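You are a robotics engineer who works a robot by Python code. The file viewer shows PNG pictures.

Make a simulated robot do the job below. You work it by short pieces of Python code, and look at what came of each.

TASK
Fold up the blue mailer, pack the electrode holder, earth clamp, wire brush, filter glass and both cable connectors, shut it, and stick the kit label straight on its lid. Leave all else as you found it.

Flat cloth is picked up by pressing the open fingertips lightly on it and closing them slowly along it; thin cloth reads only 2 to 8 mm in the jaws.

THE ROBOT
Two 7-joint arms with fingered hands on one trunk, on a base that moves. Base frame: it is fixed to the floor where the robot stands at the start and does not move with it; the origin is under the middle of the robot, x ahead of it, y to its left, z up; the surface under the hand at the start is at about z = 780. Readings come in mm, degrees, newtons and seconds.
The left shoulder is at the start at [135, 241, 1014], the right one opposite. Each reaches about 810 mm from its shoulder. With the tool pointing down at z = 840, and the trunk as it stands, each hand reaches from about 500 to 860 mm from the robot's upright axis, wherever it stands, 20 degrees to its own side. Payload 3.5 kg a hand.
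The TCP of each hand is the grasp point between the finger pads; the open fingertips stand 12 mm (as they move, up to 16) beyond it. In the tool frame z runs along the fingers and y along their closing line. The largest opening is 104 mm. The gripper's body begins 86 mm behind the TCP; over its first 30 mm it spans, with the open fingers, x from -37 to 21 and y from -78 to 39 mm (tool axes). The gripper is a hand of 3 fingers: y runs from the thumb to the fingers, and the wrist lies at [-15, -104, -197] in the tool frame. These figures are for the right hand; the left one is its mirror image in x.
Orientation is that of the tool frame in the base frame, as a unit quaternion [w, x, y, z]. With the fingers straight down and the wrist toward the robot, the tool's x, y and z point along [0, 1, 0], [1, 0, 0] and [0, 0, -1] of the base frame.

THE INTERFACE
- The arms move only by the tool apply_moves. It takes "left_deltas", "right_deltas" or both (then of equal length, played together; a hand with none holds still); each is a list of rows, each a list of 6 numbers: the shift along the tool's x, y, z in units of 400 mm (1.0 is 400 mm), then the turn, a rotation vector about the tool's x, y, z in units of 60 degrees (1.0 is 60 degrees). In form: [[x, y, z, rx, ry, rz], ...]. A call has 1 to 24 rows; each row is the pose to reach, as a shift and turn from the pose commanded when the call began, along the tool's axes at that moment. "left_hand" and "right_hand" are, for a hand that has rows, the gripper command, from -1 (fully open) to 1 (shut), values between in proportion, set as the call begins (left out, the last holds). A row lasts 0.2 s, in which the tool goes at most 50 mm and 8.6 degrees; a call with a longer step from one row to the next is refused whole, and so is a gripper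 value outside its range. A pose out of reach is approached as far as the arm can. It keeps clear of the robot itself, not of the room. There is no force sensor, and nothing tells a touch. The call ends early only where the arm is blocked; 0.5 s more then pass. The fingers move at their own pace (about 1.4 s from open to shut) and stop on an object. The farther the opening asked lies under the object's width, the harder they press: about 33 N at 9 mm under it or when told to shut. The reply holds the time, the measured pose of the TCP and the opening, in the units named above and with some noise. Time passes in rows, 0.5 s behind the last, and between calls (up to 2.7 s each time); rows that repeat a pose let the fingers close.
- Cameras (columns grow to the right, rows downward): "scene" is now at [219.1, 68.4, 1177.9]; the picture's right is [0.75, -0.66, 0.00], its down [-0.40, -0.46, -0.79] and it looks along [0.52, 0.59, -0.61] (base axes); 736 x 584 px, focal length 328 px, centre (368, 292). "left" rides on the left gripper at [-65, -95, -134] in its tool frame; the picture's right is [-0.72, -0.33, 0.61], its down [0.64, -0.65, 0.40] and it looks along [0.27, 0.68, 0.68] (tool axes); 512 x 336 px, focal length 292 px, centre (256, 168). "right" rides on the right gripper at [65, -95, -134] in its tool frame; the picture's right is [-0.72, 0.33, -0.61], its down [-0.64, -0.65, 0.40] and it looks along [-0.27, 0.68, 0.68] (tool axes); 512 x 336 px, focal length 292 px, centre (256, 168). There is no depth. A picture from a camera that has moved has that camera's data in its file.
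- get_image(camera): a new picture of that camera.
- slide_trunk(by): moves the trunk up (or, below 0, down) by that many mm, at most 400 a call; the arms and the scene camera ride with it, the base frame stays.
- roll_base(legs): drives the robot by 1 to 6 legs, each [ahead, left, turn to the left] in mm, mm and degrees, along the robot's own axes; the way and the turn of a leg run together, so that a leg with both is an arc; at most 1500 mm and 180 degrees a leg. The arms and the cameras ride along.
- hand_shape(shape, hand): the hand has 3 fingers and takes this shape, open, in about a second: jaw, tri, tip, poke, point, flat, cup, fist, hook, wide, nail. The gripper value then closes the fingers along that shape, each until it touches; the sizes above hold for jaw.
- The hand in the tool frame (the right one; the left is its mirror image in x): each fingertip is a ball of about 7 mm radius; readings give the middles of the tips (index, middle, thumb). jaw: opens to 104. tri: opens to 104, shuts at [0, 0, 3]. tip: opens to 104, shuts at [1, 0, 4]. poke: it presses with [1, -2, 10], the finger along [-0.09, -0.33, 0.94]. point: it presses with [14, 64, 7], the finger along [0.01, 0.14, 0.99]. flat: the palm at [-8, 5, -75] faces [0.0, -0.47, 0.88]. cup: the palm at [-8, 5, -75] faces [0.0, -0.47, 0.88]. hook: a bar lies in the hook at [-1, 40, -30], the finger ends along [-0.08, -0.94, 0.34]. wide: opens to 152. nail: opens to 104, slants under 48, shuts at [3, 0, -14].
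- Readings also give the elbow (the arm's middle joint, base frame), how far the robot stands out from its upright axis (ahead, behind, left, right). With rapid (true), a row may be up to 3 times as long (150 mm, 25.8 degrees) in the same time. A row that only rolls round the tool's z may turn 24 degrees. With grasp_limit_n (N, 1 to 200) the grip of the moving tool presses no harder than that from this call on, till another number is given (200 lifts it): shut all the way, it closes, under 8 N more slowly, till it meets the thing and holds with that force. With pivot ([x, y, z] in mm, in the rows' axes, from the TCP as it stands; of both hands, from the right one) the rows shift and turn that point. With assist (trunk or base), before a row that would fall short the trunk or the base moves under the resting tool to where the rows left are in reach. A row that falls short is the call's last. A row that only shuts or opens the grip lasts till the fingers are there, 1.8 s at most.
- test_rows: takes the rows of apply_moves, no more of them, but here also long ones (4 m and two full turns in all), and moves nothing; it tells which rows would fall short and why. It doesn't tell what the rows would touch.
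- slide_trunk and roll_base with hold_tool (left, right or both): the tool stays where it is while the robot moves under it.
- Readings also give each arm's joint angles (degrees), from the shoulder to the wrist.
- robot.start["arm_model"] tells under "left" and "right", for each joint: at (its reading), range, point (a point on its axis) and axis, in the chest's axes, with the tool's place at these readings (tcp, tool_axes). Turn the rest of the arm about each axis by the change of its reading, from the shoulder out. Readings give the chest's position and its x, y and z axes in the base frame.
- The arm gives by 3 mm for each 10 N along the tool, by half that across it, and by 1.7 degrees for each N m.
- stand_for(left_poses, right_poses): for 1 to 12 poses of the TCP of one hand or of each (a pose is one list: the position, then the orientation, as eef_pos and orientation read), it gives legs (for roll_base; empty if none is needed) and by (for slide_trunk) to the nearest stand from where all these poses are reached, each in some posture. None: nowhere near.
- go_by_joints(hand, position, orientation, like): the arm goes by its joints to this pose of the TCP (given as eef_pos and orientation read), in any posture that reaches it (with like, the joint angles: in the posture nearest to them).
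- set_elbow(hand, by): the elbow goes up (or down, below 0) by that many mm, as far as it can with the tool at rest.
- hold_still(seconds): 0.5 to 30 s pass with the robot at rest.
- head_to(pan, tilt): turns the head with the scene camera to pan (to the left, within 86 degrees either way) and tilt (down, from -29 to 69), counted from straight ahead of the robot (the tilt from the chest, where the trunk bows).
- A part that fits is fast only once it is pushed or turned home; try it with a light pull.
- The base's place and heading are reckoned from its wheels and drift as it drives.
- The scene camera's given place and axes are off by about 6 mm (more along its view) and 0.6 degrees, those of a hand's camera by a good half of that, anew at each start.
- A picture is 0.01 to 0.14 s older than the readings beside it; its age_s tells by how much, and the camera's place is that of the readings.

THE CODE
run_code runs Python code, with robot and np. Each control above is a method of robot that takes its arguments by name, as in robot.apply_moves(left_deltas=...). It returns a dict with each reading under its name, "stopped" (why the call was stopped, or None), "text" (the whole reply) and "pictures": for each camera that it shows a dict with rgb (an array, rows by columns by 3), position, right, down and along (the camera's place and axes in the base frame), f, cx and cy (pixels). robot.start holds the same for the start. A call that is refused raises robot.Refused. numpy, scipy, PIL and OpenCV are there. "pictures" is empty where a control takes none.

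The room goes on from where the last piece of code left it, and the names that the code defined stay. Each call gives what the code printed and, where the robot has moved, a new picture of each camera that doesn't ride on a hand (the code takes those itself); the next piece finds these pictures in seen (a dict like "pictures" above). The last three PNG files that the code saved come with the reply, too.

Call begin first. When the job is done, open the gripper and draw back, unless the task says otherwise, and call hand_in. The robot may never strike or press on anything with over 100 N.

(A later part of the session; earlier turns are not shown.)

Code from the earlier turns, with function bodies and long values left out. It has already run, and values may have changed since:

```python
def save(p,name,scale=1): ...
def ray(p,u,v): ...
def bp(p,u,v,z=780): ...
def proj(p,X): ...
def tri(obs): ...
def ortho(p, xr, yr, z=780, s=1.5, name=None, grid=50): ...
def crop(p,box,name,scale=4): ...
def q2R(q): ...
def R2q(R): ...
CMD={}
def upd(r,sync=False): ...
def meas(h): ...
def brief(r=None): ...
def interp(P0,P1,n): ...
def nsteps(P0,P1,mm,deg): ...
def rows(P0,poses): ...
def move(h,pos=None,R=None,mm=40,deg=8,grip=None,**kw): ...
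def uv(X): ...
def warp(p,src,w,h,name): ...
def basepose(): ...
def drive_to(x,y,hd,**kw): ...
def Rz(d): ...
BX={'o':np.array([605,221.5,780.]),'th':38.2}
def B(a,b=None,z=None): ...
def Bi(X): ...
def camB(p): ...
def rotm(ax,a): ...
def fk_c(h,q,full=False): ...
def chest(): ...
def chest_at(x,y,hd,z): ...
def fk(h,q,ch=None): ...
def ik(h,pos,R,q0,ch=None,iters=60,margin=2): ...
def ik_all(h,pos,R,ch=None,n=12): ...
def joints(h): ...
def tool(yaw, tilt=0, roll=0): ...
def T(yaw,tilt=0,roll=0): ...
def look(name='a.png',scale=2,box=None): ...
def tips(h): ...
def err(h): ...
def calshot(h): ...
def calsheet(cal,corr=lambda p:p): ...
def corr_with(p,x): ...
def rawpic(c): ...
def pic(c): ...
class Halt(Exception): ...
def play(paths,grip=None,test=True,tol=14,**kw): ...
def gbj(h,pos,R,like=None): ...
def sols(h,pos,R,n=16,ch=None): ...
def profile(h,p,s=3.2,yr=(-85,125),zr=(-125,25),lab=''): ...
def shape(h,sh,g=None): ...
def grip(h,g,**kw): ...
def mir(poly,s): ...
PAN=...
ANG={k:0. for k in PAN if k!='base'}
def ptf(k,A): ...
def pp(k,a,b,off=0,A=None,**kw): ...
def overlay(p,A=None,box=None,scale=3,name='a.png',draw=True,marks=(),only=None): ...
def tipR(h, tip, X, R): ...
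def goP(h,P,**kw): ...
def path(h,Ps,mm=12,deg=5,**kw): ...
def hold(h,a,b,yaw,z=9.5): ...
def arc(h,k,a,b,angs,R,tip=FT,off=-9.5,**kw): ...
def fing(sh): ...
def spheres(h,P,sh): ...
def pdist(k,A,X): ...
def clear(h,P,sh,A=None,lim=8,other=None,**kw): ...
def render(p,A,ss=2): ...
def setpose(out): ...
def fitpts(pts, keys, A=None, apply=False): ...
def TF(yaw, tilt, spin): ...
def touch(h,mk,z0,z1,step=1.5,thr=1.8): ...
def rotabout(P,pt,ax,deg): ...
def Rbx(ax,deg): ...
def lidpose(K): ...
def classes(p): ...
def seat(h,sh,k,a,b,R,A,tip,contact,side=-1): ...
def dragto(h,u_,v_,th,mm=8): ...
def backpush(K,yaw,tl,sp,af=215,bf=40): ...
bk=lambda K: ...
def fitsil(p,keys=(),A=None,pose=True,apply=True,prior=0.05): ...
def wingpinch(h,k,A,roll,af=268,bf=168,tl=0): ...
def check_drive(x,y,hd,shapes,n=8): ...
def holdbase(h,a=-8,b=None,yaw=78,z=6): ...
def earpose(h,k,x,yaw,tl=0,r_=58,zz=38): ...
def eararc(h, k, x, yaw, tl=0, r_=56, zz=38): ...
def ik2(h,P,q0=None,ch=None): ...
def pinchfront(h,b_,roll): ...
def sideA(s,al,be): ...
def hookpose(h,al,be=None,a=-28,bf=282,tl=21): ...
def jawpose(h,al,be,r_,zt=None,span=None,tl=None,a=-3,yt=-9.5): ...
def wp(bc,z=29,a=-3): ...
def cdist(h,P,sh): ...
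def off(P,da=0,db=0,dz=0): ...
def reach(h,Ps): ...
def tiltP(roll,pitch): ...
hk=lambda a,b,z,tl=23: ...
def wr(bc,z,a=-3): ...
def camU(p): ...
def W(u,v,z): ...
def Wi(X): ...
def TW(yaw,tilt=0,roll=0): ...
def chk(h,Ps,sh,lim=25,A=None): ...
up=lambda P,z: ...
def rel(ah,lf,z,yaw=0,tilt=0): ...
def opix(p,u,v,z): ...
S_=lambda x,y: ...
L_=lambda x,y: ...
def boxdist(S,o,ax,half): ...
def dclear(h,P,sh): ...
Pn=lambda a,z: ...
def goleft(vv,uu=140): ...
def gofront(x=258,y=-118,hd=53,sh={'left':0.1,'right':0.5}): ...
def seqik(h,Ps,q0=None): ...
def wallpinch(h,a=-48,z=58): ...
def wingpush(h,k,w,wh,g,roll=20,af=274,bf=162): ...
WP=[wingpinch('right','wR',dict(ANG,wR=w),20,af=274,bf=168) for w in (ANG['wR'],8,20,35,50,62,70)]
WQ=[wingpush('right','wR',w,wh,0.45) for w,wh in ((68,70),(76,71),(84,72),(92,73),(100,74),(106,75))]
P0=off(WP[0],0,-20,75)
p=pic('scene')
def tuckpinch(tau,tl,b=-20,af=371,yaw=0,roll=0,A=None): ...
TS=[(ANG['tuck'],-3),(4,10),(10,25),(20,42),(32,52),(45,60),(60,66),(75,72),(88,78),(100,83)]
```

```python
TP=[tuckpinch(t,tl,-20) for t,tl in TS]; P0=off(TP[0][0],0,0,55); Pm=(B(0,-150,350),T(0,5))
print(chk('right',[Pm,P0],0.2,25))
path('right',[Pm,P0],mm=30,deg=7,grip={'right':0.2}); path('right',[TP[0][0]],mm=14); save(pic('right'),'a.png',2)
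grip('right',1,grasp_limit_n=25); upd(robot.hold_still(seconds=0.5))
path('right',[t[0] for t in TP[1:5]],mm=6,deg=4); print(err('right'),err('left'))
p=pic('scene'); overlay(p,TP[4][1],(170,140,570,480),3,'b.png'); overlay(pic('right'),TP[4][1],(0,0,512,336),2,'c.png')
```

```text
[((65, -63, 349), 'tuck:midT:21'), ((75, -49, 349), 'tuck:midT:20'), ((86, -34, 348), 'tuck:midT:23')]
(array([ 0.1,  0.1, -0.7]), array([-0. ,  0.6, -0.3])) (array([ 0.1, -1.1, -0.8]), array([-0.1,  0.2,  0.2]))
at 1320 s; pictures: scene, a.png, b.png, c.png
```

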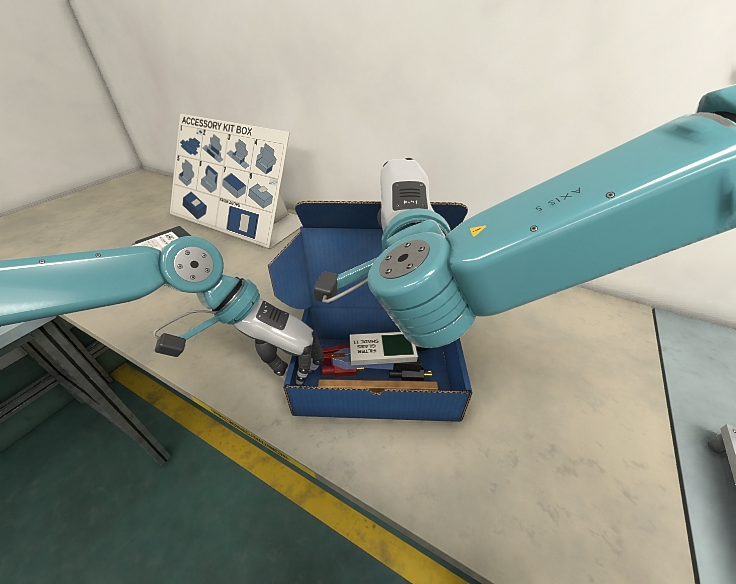

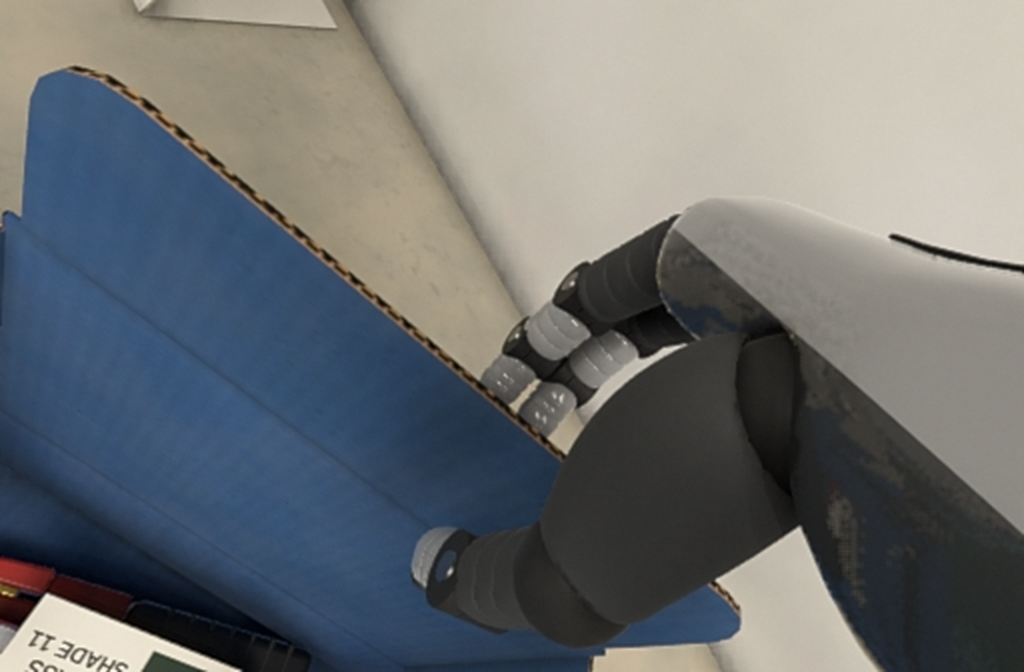

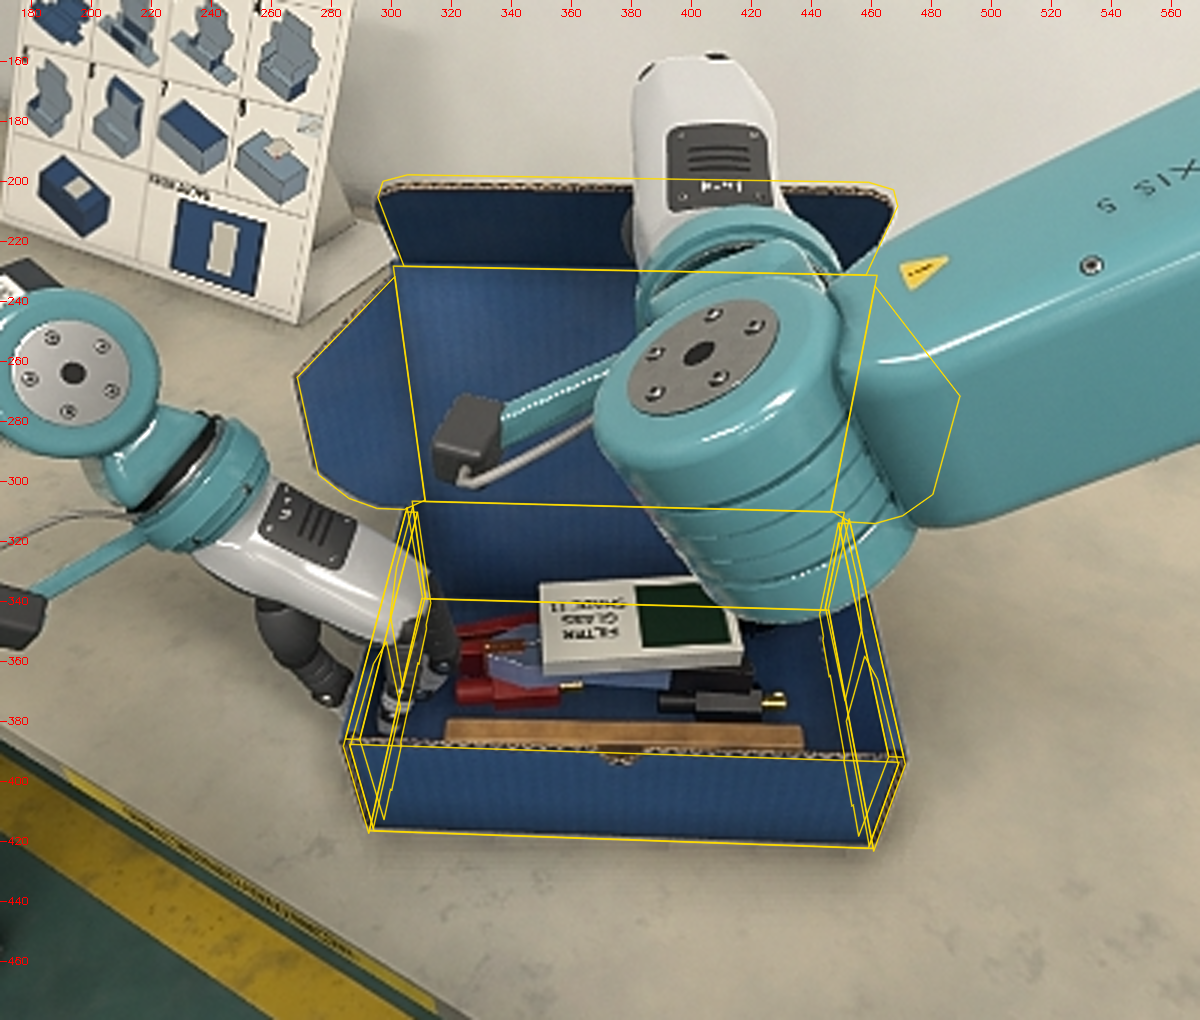

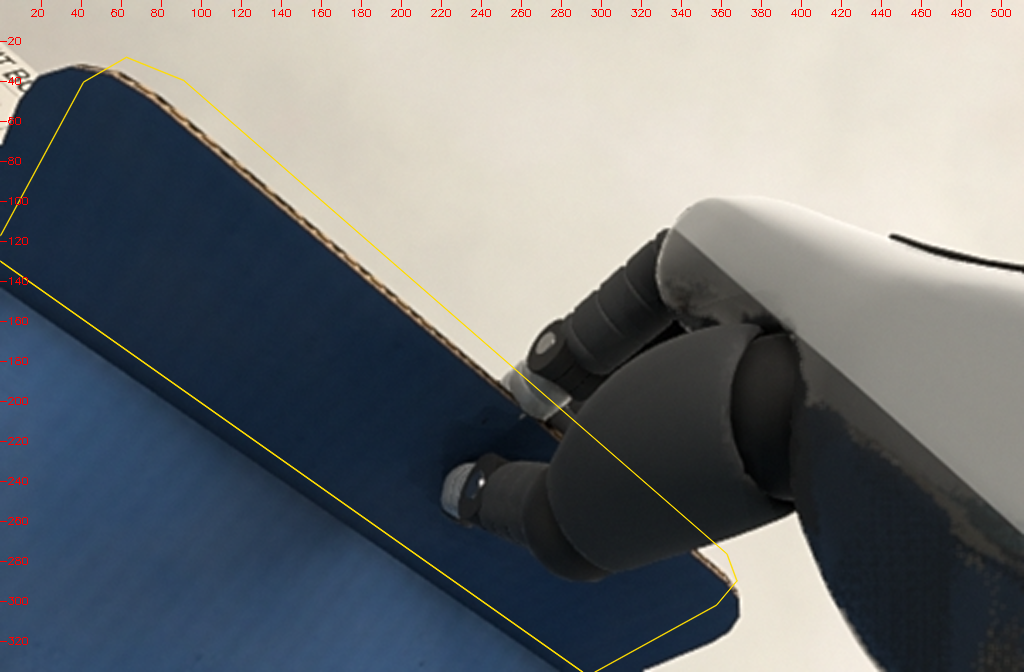

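```python
path('right',[t[0] for t in TP[5:]],mm=6,deg=4); print(err('right'),err('left'),joints('right'))
p=pic('scene'); overlay(p,TP[-1][1],(170,140,570,480),3,'a.png'); save(pic('left'),'c.png',2)
path('right',[TP[8][0],TP[7][0],tuckpinch(66,68,-20)[0]],mm=6,deg=4)
grip('right',0.0); P=CMD['right']; path('right',[(P[0]-P[1][:,2]*60,P[1])],mm=14)
path('right',[(B(-30,-170,300),T(20,30)),(B(-30,-260,250),T(30,5))],mm=25,deg=7)
ANG['tuck']=62; p=pic('scene'); o=fitsil(p,['K','lid','wL','tuck','wR'],dict(ANG),True,True); overlay(p,ANG,(170,140,570,480),3,'b.png')
```

```text
(array([-1.4, -1.1,  4.3]), array([ 0.2, -0.8, -0.1])) (array([-0.6, -1. , -0.6]), array([-0. ,  0. ,  0.2])) [ 101.8   10.  -124.1  107.3  -33.5 -115.9  113.9]
Traceback (most recent call last):
  File "code190", line 6, in <module>
    path('right',[(B(-30,-170,300),T(20,30)),(B(-30,-260,250),T(30,5))],mm=25,deg=7)
    ~~~~^^^^^^^^^^^^^^^^^^^^^^^^^^^^^^^^^^^^^^^^^^^^^^^^^^^^^^^^^^^^^^^^^^^^^^^^^^^^
  File "code21", line 7, in path
    return play({h:out},**kw)
  File "code16", line 10, in play
    raise Halt('REACH: '+t['text'][:700])
Halt: REACH: right hand would fall short: row 5 (row 5: joint 4 at its end (1 is at the shoulder); short by 24.0 mm and 6.0 degrees; another posture of the arm reaches the last pose; with assist the robot looks for a place from which the rows are in reach)
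right fingertips at the last pose, as now bent (base frame): [[777.0, 159.0, 1029.0], [793.0, 156.0, 1029.0], [772.0, 92.0, 1024.0]]
at 1328 s; pictures: scene, a.png, c.png
```

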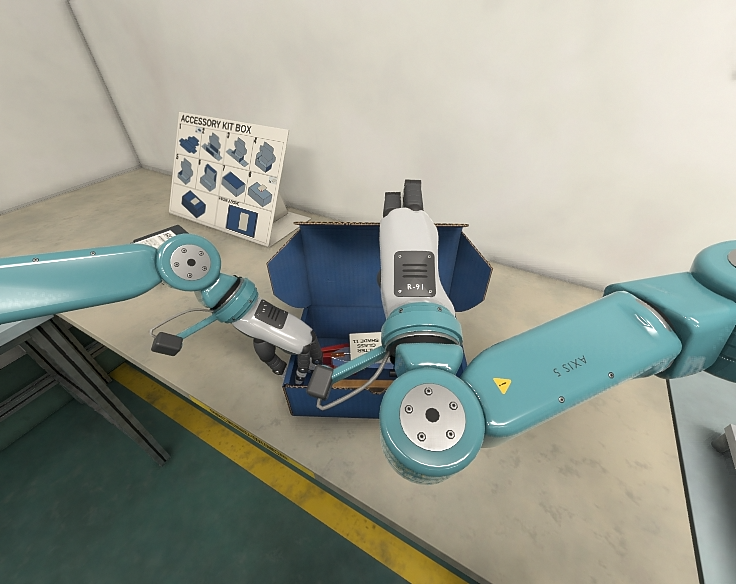

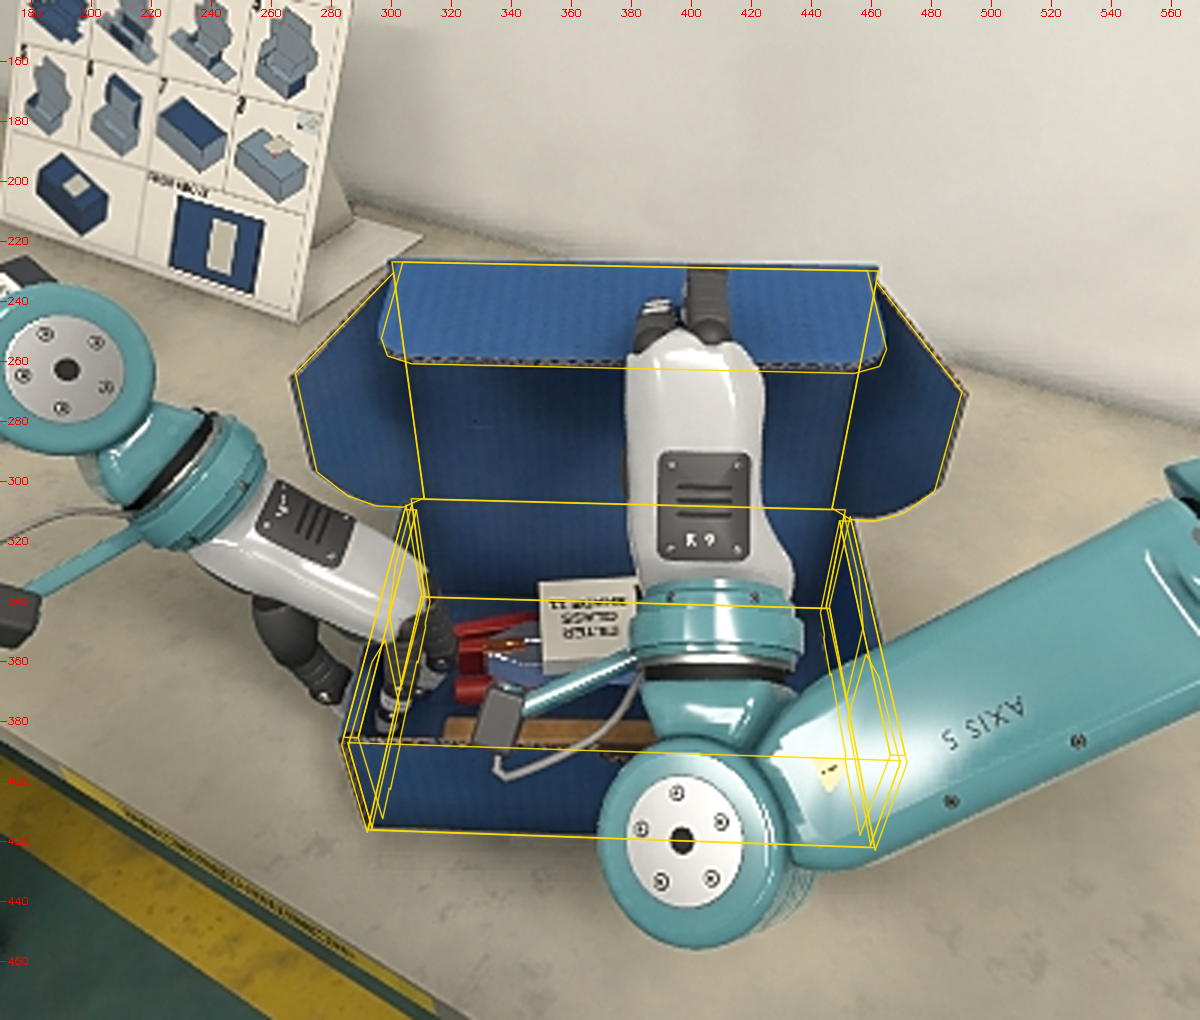

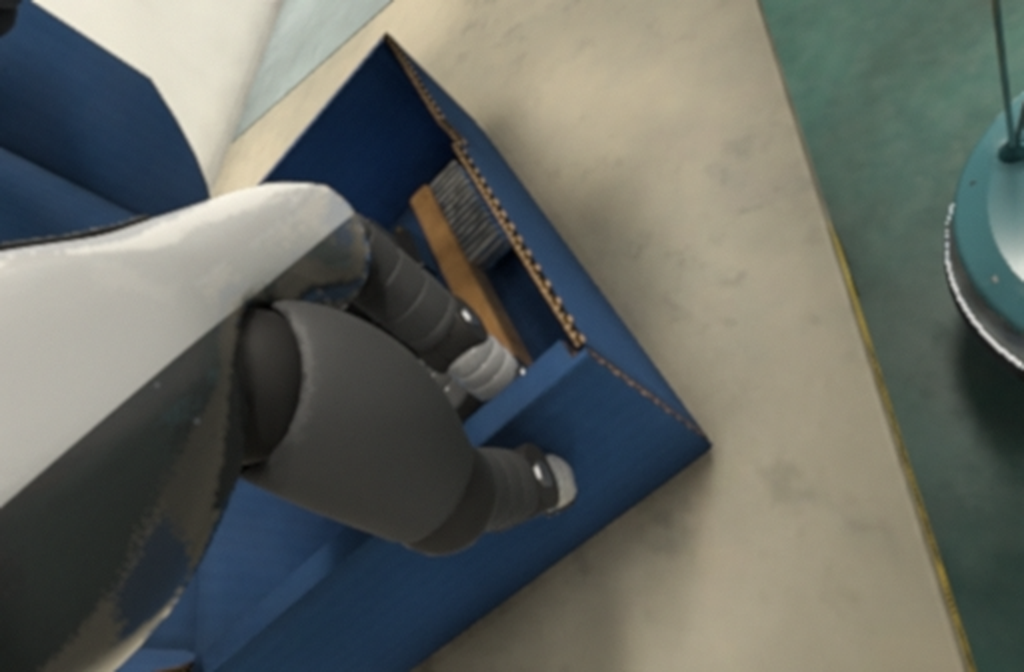

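```python
ANG['tuck']=60; print(Bi(CMD['right'][0]).round(),joints('right'))
for Ps in ([(B(0,-80,345),T(5,40)),(B(20,-200,345),T(20,10)),(B(10,-280,260),T(30,0))],[(B(-5,-40,350),T(0,35)),(B(30,-150,360),T(10,10)),(B(20,-290,270),T(30,0))]):
    r_=reach('right',Ps); c=chk('right',Ps,0,15); print(r_[:200],c)
    if r_=='ok' and not c: path('right',Ps,mm=25,deg=7); break
print(joints('right'))
p=pic('scene'); o=fitsil(p,['K','lid','wL','tuck','wR'],dict(ANG),True,True); overlay(p,ANG,(170,140,570,480),3,'b.png')
```

```text
[ -8. -20. 287.] [  99.1   16.9 -101.   127.8  -23.1 -114.8   91.5]
ok []
[ 93.4  60.7 -53.4 103.8  84.1 -82.6  12.5]
{'da': 2.8, 'db': -1.5, 'th': 0.1, 'K': 85.9, 'lid': 1.5, 'wL': 56.5, 'tuck': 60.3, 'wR': 65.5} 2002
at 1331 s; pictures: scene, b.png
```

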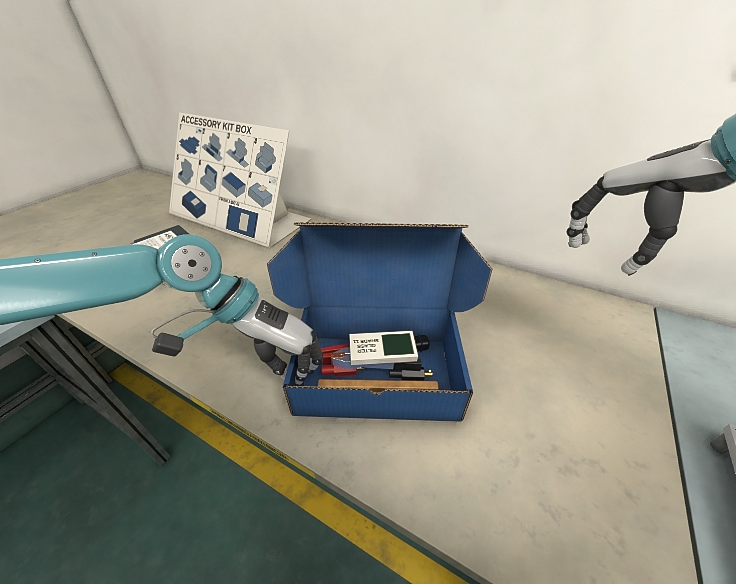

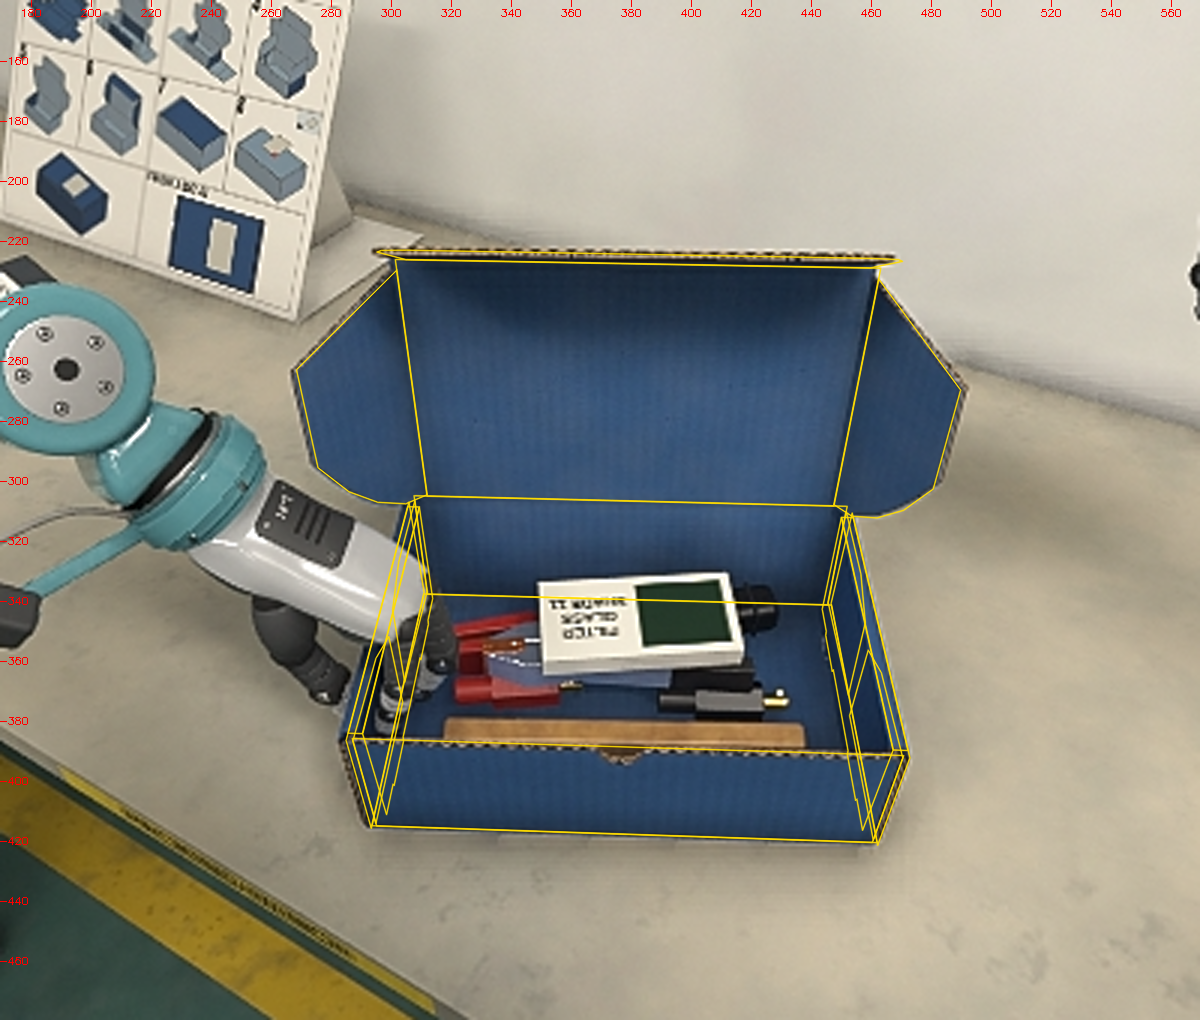

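```python
grip('left',0.4); path('left',[off(CMD['left'],0,0,80)],mm=16); path('left',[(B(-40,250,220),T(-45))],mm=30,deg=8)
p=pic('scene'); o=fitsil(p,['K','lid','wL','tuck','wR'],dict(ANG),True,True); crop(p,(260,290,500,450),'a.png',5)
WB=120.5
def corner(h,K,lid,w,lam,s_=112,d=36,bf=98,sf=None):
    s=1 if h=='left' else -1; A=dict(ANG,K=K,lid=lid,**{'wL' if s>0 else 'wR':w}); Rl,tl_=ptf('lid',A)
    L=lambda ss,bb,n: Rl@np.array([164+ss,s*bb,n])+tl_
    wr_=np.radians(w); th=L(s_,WB+d*np.cos(wr_)+9*np.sin(wr_),d*np.sin(wr_)-9*np.cos(wr_)); f=L(s_ if sf is None else sf,bf,-9)
    y=f-th; span=np.linalg.norm(y); y/=span; z0=-Rl[:,0]; z0=z0-y*(z0@y); z0/=np.linalg.norm(z0)
    side=np.cross(y,z0); side*=-np.sign(side[1]*s); z=z0*np.cos(np.radians(lam))+side*np.sin(np.radians(lam))
    R=np.array([np.cross(y,z),y,z]).T; g=float(np.clip(1-(span-14.5)/52,-1,1))
    return (B((f+th)/2-z*3.2),Rz(BX['th'])@R),g,A
for lam in (0,20,40,60):
    C=[corner('left',K,l,96,lam) for K,l in ((86,1.5),(90,10),(90,25),(90,40),(90,50),(90,58))]
    print(lam,round(C[0][1],2),seqik('left',[c[0] for c in C])[0]); print('   ',clear('left',C[0][0],C[0][1],C[0][2],lim=14),'|',clear('left',C[-1][0],C[-1][1],C[-1][2],lim=14))
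```

```text
{'da': 0.6, 'db': 1.6, 'th': 0.0, 'K': 85.6, 'lid': 1.5, 'wL': 57.3, 'tuck': 60.4, 'wR': 62.9} 1718
0 0.25 [(40, 0.0), (32, 0.0), (21, 0.2), (11, 0.0), (9, 0.2), (11, 0.1)]
    lid:idxT:-3 tuck:thB:-0 wL:thT:-1 | lid:idxT:-3 tuck:thB:-0 wL:thT:-1
20 0.25 [(45, 0.0), (37, 0.1), (30, 0.0), (17, 0.2), (14, 0.0), (14, 0.1)]
    lid:idxT:-3 tuck:idxP:11 wL:thT:-1 | lid:idxT:-3 tuck:idxP:11 wL:thT:-1
40 0.25 [(25, 0.1), (32, 0.0), (42, 0.0), (26, 0.1), (12, 0.1), (10, 0.1)]
    lid:idxT:-2 wL:thT:-1 | lid:idxT:-2 wL:thT:-1
60 0.25 [(7, 0.0), (10, 0.0), (11, 0.2), (11, 0.3), (9, 0.1), (7, 0.0)]
    lid:idxT:-2 wL:thT:-1 | lid:idxT:-2 wL:thT:-1
at 1336 s; pictures: scene, a.png
```

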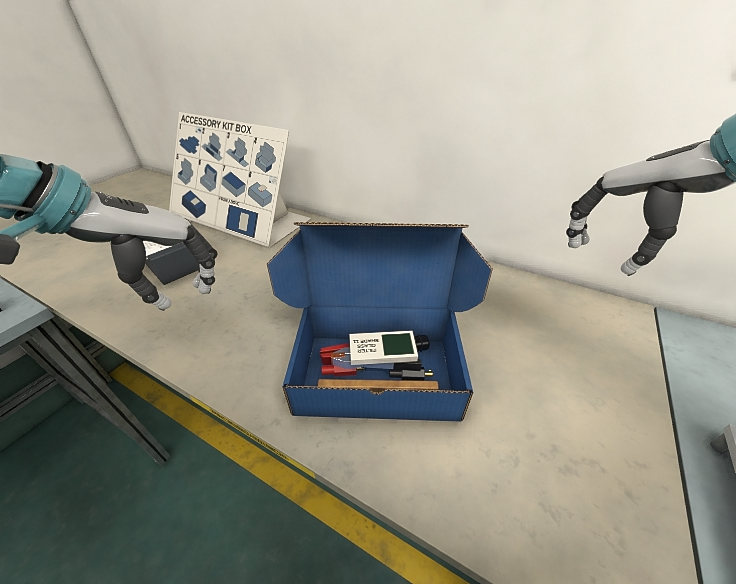

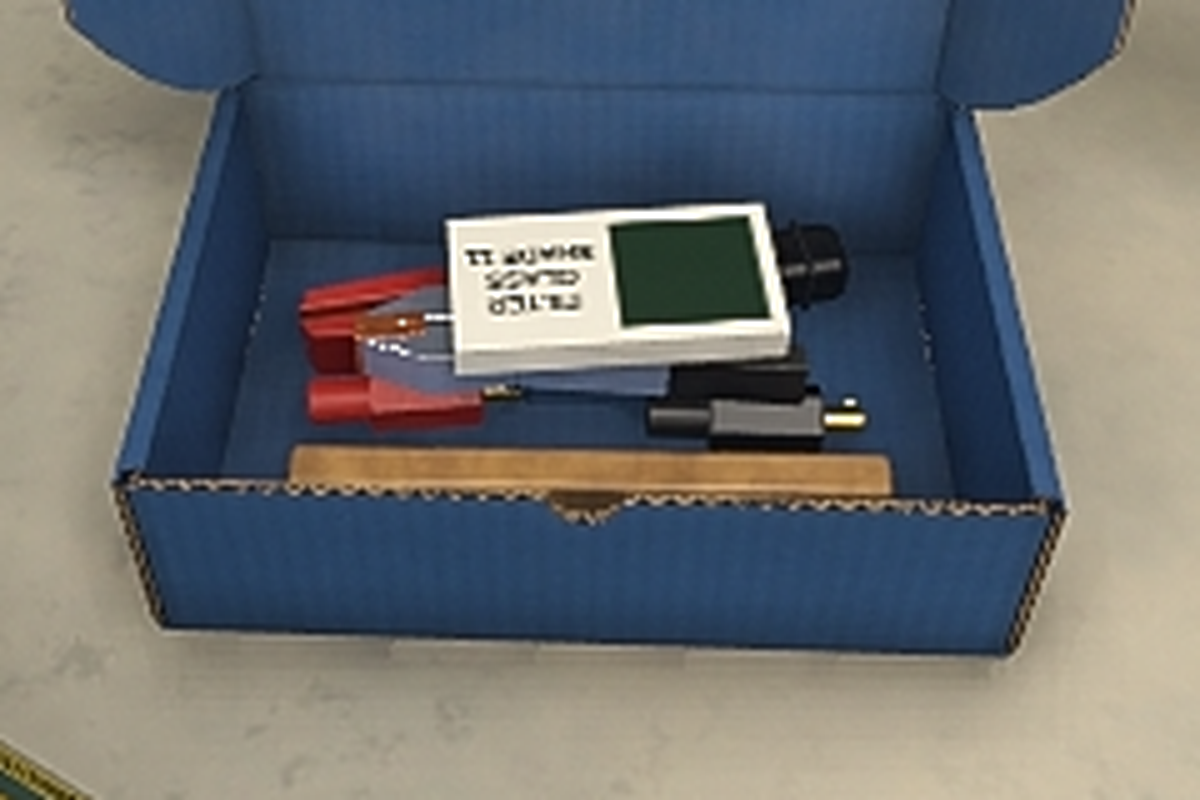

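```python
def corner(h,K,lid,w,lam=28,s_=112,d=36,bf=98,nf=-11.5,dw=0):
    s=1 if h=='left' else -1; A=dict(ANG,K=K,lid=lid,**{'wL' if s>0 else 'wR':w}); Rl,tl_=ptf('lid',A)
    L=lambda ss,bb,n: Rl@np.array([164+ss,s*bb,n])+tl_
    wr_=np.radians(w); th=L(s_,WB+d*np.cos(wr_)+(9+dw)*np.sin(wr_),d*np.sin(wr_)-(9+dw)*np.cos(wr_)); f=L(s_,bf,nf)
    y=f-th; span=np.linalg.norm(y); y/=span; z0=-Rl[:,0]; z0=z0-y*(z0@y); z0/=np.linalg.norm(z0)
    side=np.cross(y,z0); side*=-np.sign(side[1]*s); z=z0*np.cos(np.radians(lam))+side*np.sin(np.radians(lam))
    R=np.array([np.cross(y,z),y,z]).T; g=float(np.clip(1-(span-14.5)/52,-1,1))
    return (B((f+th)/2-z*3.2),Rz(BX['th'])@R),g,A
K0,L0=ANG['K'],ANG['lid']
SEQ={}
for h in ('left','right'):
    a0=corner(h,K0,L0,52,nf=-20,dw=6,lam=22); pre=(a0[0][0]-a0[0][1][:,2]*70,a0[0][1])
    s1=[corner(h,K0,L0,w,nf=nf,lam=lam) for w,nf,lam in ((58,-15,23),(68,-14,24),(78,-13,26),(88,-12,27),(96,-11.5,28))]
    s2=[corner(h,K,l,96) for K,l in ((88,3),(90,6),(90,12),(90,20),(90,28),(90,36),(90,44),(90,52),(90,58))]
    SEQ[h]=(pre,a0,s1,s2); allP=[pre,a0[0]]+[c[0] for c in s1+s2]
    print(h,reach(h,allP)[:250],[m for m,e in seqik(h,allP)[0]]); print([round(c[1],2) for c in [a0]+s1+s2])
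    print(chk(h,[pre,a0[0]],a0[1],10))
```

```text
left left hand would fall short: row 1, 2 (row 1: the arm is stretched; short by 28.0 mm and 4.0 degrees; another posture of the arm reaches the last pose; with assist the robot looks for a place from which the rows are in reach)
left fingertips at the la [24, 21, 27, 28, 28, 30, 32, 35, 37, 33, 23, 31, 24, 20, 17, 17]
[-0.04, 0.05, 0.08, 0.12, 0.17, 0.21, 0.21, 0.21, 0.21, 0.21, 0.21, 0.21, 0.21, 0.21, 0.21]
[((88, 163, 254), 'lid:idxT:8'), ((95, 127, 199), 'lid:idxT:7 wL:thT:8')]
right right hand would fall short: row 1 (row 1: the arm is stretched; short by 13.0 mm and 2.0 degrees; another posture of the arm reaches the last pose; with assist the robot looks for a place from which the rows are in reach)
right fingertips at the las [22, 28, 31, 35, 38, 41, 44, 47, 52, 45, 35, 27, 21, 16, 14, 14]
[-0.04, 0.05, 0.08, 0.12, 0.17, 0.21, 0.21, 0.21, 0.21, 0.21, 0.21, 0.21, 0.21, 0.21, 0.21]
[((95, -127, 199), 'lid:idxT:7')]
at 1336 s; pictures: scene
```

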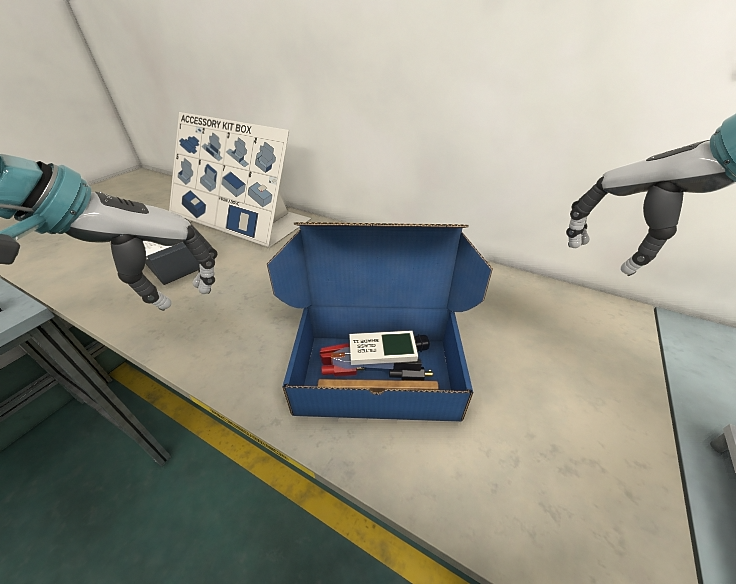

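```python
for h in ('left','right'):
    s=1 if h=='left' else -1
    a0=corner(h,K0,L0,50,nf=-22,dw=6,lam=6); pre=off(a0[0],2,s*65,12); pre0=off(a0[0],-30,s*130,30)
    s1=[corner(h,K0,L0,w,nf=nf,lam=lam) for w,nf,lam in ((58,-15,10),(68,-14,14),(78,-13,18),(88,-12,22),(96,-11.5,25))]
    s2=[corner(h,K,l,96,lam=lam) for K,l,lam in ((88,3,26),(90,6,27),(90,12,28),(90,20,28),(90,28,28),(90,36,28),(90,44,28),(90,52,28),(90,58,28))]
    SEQ[h]=([pre0,pre],a0,s1,s2); allP=[pre0,pre,a0[0]]+[c[0] for c in s1+s2]
    print(h,reach(h,allP)[:250],[m for m,e in seqik(h,allP)[0]]); print([round(c[1],2) for c in [a0]+s1])
    print(chk(h,[pre0,pre,a0[0]],a0[1],12)); print([clear(h,c[0],c[1],c[2],lim=12) for c in s1])
```

```text
left ok [36, 36, 38, 37, 36, 36, 35, 36, 38, 38, 35, 25, 31, 24, 20, 17, 17]
[-0.06, 0.05, 0.08, 0.12, 0.17, 0.21]
[((97, 159, 205), 'lid:idxT:10 wL:idxT:10'), ((96, 143, 202), 'lid:idxT:9'), ((96, 127, 199), 'lid:idxT:9 tuck:idxP:12 wL:thT:9')]
['lid:idxT:2 tuck:idxP:9 wL:thT:-1', 'lid:idxT:1 tuck:idxP:11 wL:thT:-1', 'lid:idxT:1 wL:thT:-1', 'lid:idxT:0 wL:thT:-1', 'lid:idxT:-0 wL:thT:-1']
right ok [28, 32, 36, 37, 38, 40, 42, 44, 48, 52, 45, 35, 27, 21, 16, 14, 14]
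[-0.06, 0.05, 0.08, 0.12, 0.17, 0.21]
[((97, -159, 205), 'lid:idxT:10 wR:idxT:10'), ((96, -143, 202), 'lid:idxT:9'), ((96, -127, 199), 'lid:idxT:9 tuck:idxP:12')]
['lid:idxT:2 tuck:idxP:9 wR:thT:-1', 'lid:idxT:1 tuck:idxP:11 wR:thT:-1', 'lid:idxT:1 wR:thT:-1', 'lid:idxT:0 wR:thT:-1', 'lid:idxT:-0 wR:thT:-1']
at 1336 s; pictures: scene
```

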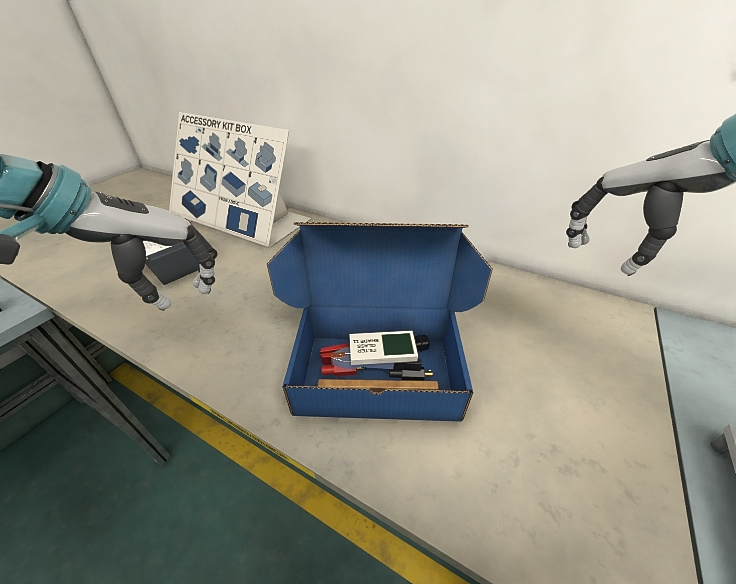

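```python
import inspect
for h in ['left','right']:
    pre,a0,s1,s2=SEQ[h]
    print(h,'cmd',Bi(CMD[h][0]).round())
    for P in pre: print(' pre',Bi(P[0]).round(), (Rz(BX['th']).T@P[1]).round(2).T.tolist())
    print(' a0',Bi(a0[0][0]).round(),round(a0[1],2),(Rz(BX['th']).T@a0[0][1]).round(2).T.tolist())
    for q in s1+s2: print('   ',Bi(q[0][0]).round(),round(q[1],2),{k:round(q[2][k],1) for k in ['K','lid','wL','wR']})
print(PAN['lid'],PAN['wL'],PAN['tuck'],PAN['F'],PAN['K'],WB)
p=pic('scene'); overlay(p,scale=2,name='a.png'); save(p,'b.png',2)
```

```text
left cmd [-41. 248. 220.]
 pre [ 66. 257. 229.] [[0.81, 0.57, -0.15], [0.57, -0.82, -0.03], [-0.14, -0.06, -0.99]]
 pre [ 98. 192. 211.] [[0.81, 0.57, -0.15], [0.57, -0.82, -0.03], [-0.14, -0.06, -0.99]]
 a0 [ 96. 127. 199.] -0.06 [[0.81, 0.57, -0.15], [0.57, -0.82, -0.03], [-0.14, -0.06, -0.99]]
    [ 89. 123. 199.] 0.05 {'K': 85.6, 'lid': 1.5, 'wL': 58, 'wR': 62.9}
    [ 86. 121. 199.] 0.08 {'K': 85.6, 'lid': 1.5, 'wL': 68, 'wR': 62.9}
    [ 84. 118. 199.] 0.12 {'K': 85.6, 'lid': 1.5, 'wL': 78, 'wR': 62.9}
    [ 83. 115. 199.] 0.17 {'K': 85.6, 'lid': 1.5, 'wL': 88, 'wR': 62.9}
    [ 82. 113. 199.] 0.21 {'K': 85.6, 'lid': 1.5, 'wL': 96, 'wR': 62.9}
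    [ 70. 113. 199.] 0.21 {'K': 88, 'lid': 3, 'wL': 96, 'wR': 62.9}
    [ 58. 113. 197.] 0.21 {'K': 90, 'lid': 6, 'wL': 96, 'wR': 62.9}
    [ 46. 113. 194.] 0.21 {'K': 90, 'lid': 12, 'wL': 96, 'wR': 62.9}
    [ 31. 113. 188.] 0.21 {'K': 90, 'lid': 20, 'wL': 96, 'wR': 62.9}
    [ 17. 113. 180.] 0.21 {'K': 90, 'lid': 28, 'wL': 96, 'wR': 62.9}
    [  4. 113. 170.] 0.21 {'K': 90, 'lid': 36, 'wL': 96, 'wR': 62.9}
    [ -7. 113. 158.] 0.21 {'K': 90, 'lid': 44, 'wL': 96, 'wR': 62.9}
    [-16. 113. 145.] 0.21 {'K': 90, 'lid': 52, 'wL': 96, 'wR': 62.9}
    [-22. 113. 135.] 0.21 {'K': 90, 'lid': 58, 'wL': 96, 'wR': 62.9}
right cmd [   6. -280.  260.]
 pre [  66. -257.  229.] [[-0.81, 0.57, 0.15], [0.57, 0.82, -0.03], [-0.14, 0.06, -0.99]]
 pre [  98. -192.  211.] [[-0.81, 0.57, 0.15], [0.57, 0.82, -0.03], [-0.14, 0.06, -0.99]]
 a0 [  96. -127.  199.] -0.06 [[-0.81, 0.57, 0.15], [0.57, 0.82, -0.03], [-0.14, 0.06, -0.99]]
    [  89. -123.  199.] 0.05 {'K': 85.6, 'lid': 1.5, 'wL': 57.3, 'wR': 58}
    [  86. -121.  199.] 0.08 {'K': 85.6, 'lid': 1.5, 'wL': 57.3, 'wR': 68}
    [  84. -118.  199.] 0.12 {'K': 85.6, 'lid': 1.5, 'wL': 57.3, 'wR': 78}
    [  83. -115.  199.] 0.17 {'K': 85.6, 'lid': 1.5, 'wL': 57.3, 'wR': 88}
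    [  82. -113.  199.] 0.21 {'K': 85.6, 'lid': 1.5, 'wL': 57.3, 'wR': 96}
    [  70. -113.  199.] 0.21 {'K': 88, 'lid': 3, 'wL': 57.3, 'wR': 96}
    [  58. -113.  197.] 0.21 {'K': 90, 'lid': 6, 'wL': 57.3, 'wR': 96}
    [  46. -113.  194.] 0.21 {'K': 90, 'lid': 12, 'wL': 57.3, 'wR': 96}
    [  31. -113.  188.] 0.21 {'K': 90, 'lid': 20, 'wL': 57.3, 'wR': 96}
    [  17. -113.  180.] 0.21 {'K': 90, 'lid': 28, 'wL': 57.3, 'wR': 96}
    [   4. -113.  170.] 0.21 {'K': 90, 'lid': 36, 'wL': 57.3, 'wR': 96}
    [  -7. -113.  158.] 0.21 {'K': 90, 'lid': 44, 'wL': 57.3, 'wR': 96}
    [ -16. -113.  145.] 0.21 {'K': 90, 'lid': 52, 'wL': 57.3, 'wR': 96}
    [ -22. -113.  135.] 0.21 {'K': 90, 'lid': 58, 'wL': 57.3, 'wR': 96}
('K', (164, 0), (1, 0), [(164, -122.5), (321, -122.5), (321, 122.5), (164, 122.5)]) ('lid', (0, 122.5), (0, 1), [(165, 122.5), (170, 140), (185, 160), (205, 178), (232, 194), (292, 194), (315, 122.5)]) ('lid', (321, 0), (1, 0), [(321, -117), (380, -117), (392, -112), (397, -100), (397, 100), (392, 112), (380, 117), (321, 117)]) ('base', (-81.5, 0), (-1, 0), [(-81.5, -130.5), (-162, -130.5), (-162, 130.5), (-81.5, 130.5)]) ('base', (81.5, 0), (1, 0), [(81.5, -130.5), (164, -130.5), (164, 130.5), (81.5, 130.5)]) 120.5
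at 1336 s; pictures: a.png, b.png
```

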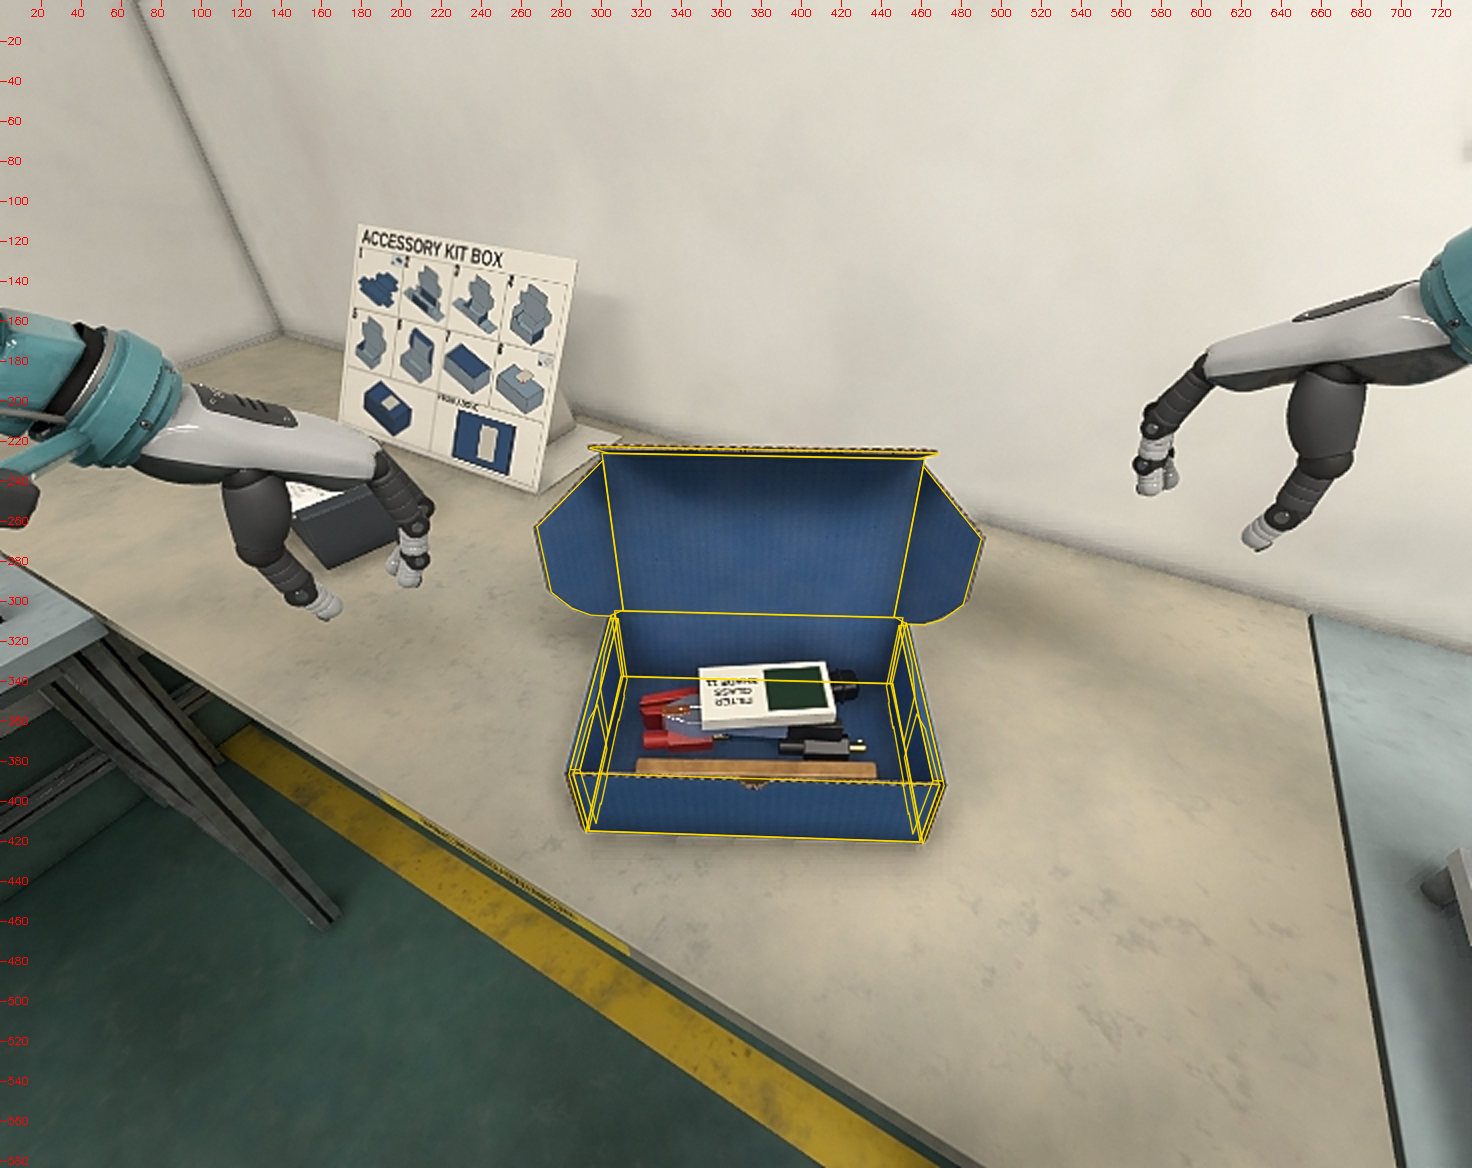

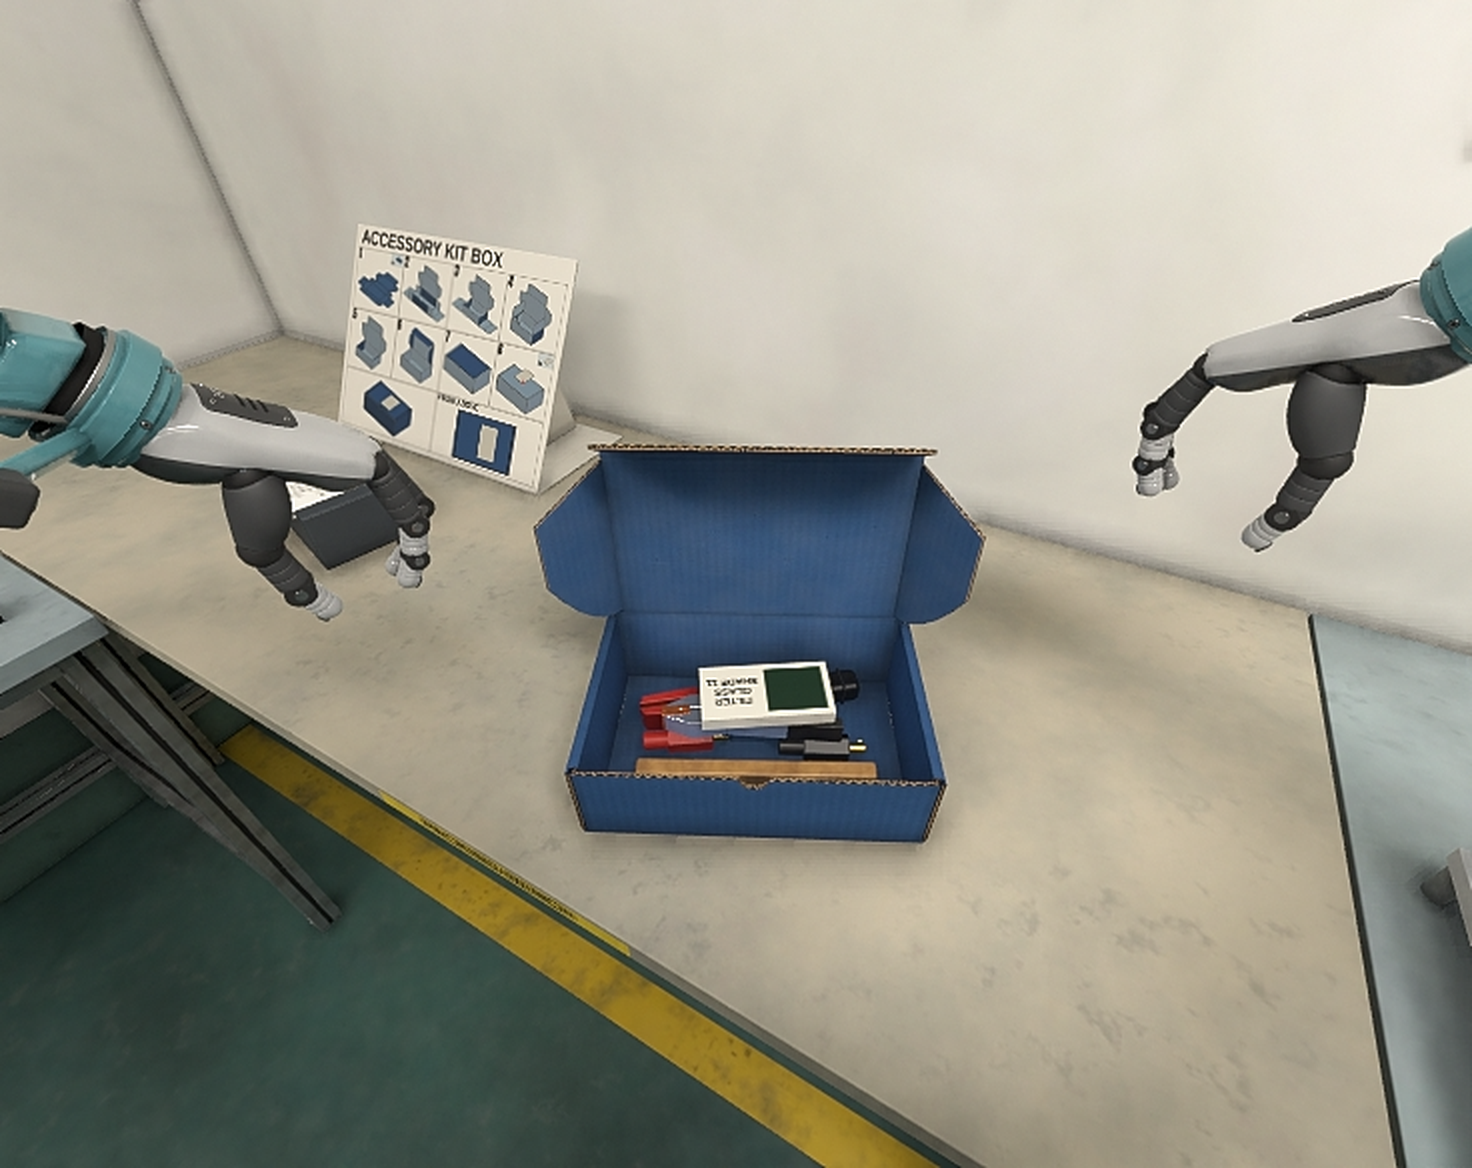

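```python
for h in ['left','right']:
    pre,a0,s1,s2=SEQ[h]
    print(h,chk(h,pre+[a0[0]],a0[1]-0.1,lim=4))
for h in ['left','right']:
    pre,a0,s1,s2=SEQ[h]
    path(h,pre,mm=35,deg=8,grip={h:a0[1]-0.1})
    print(h,err(h),joints(h) if callable(joints) else '')
p=pic('scene'); overlay(p,scale=2,name='a.png')
save(pic('left'),'b.png',2); save(pic('right'),'c.png',2)
```

```text
left []
right []
left (array([ 1.2, -1.6, -0.3]), array([-0. ,  0.2,  0.2])) [112.7  28.6 -96.2  49.8 125.  -70.9 -36.1]
right (array([-1.8, -0.3,  1.3]), array([-0.1,  0. , -0.3])) [ 95.1  31.7 -56.4  59.8  92.  -84.4 -24.8]
at 1339 s; pictures: scene, a.png, b.png, c.png
```

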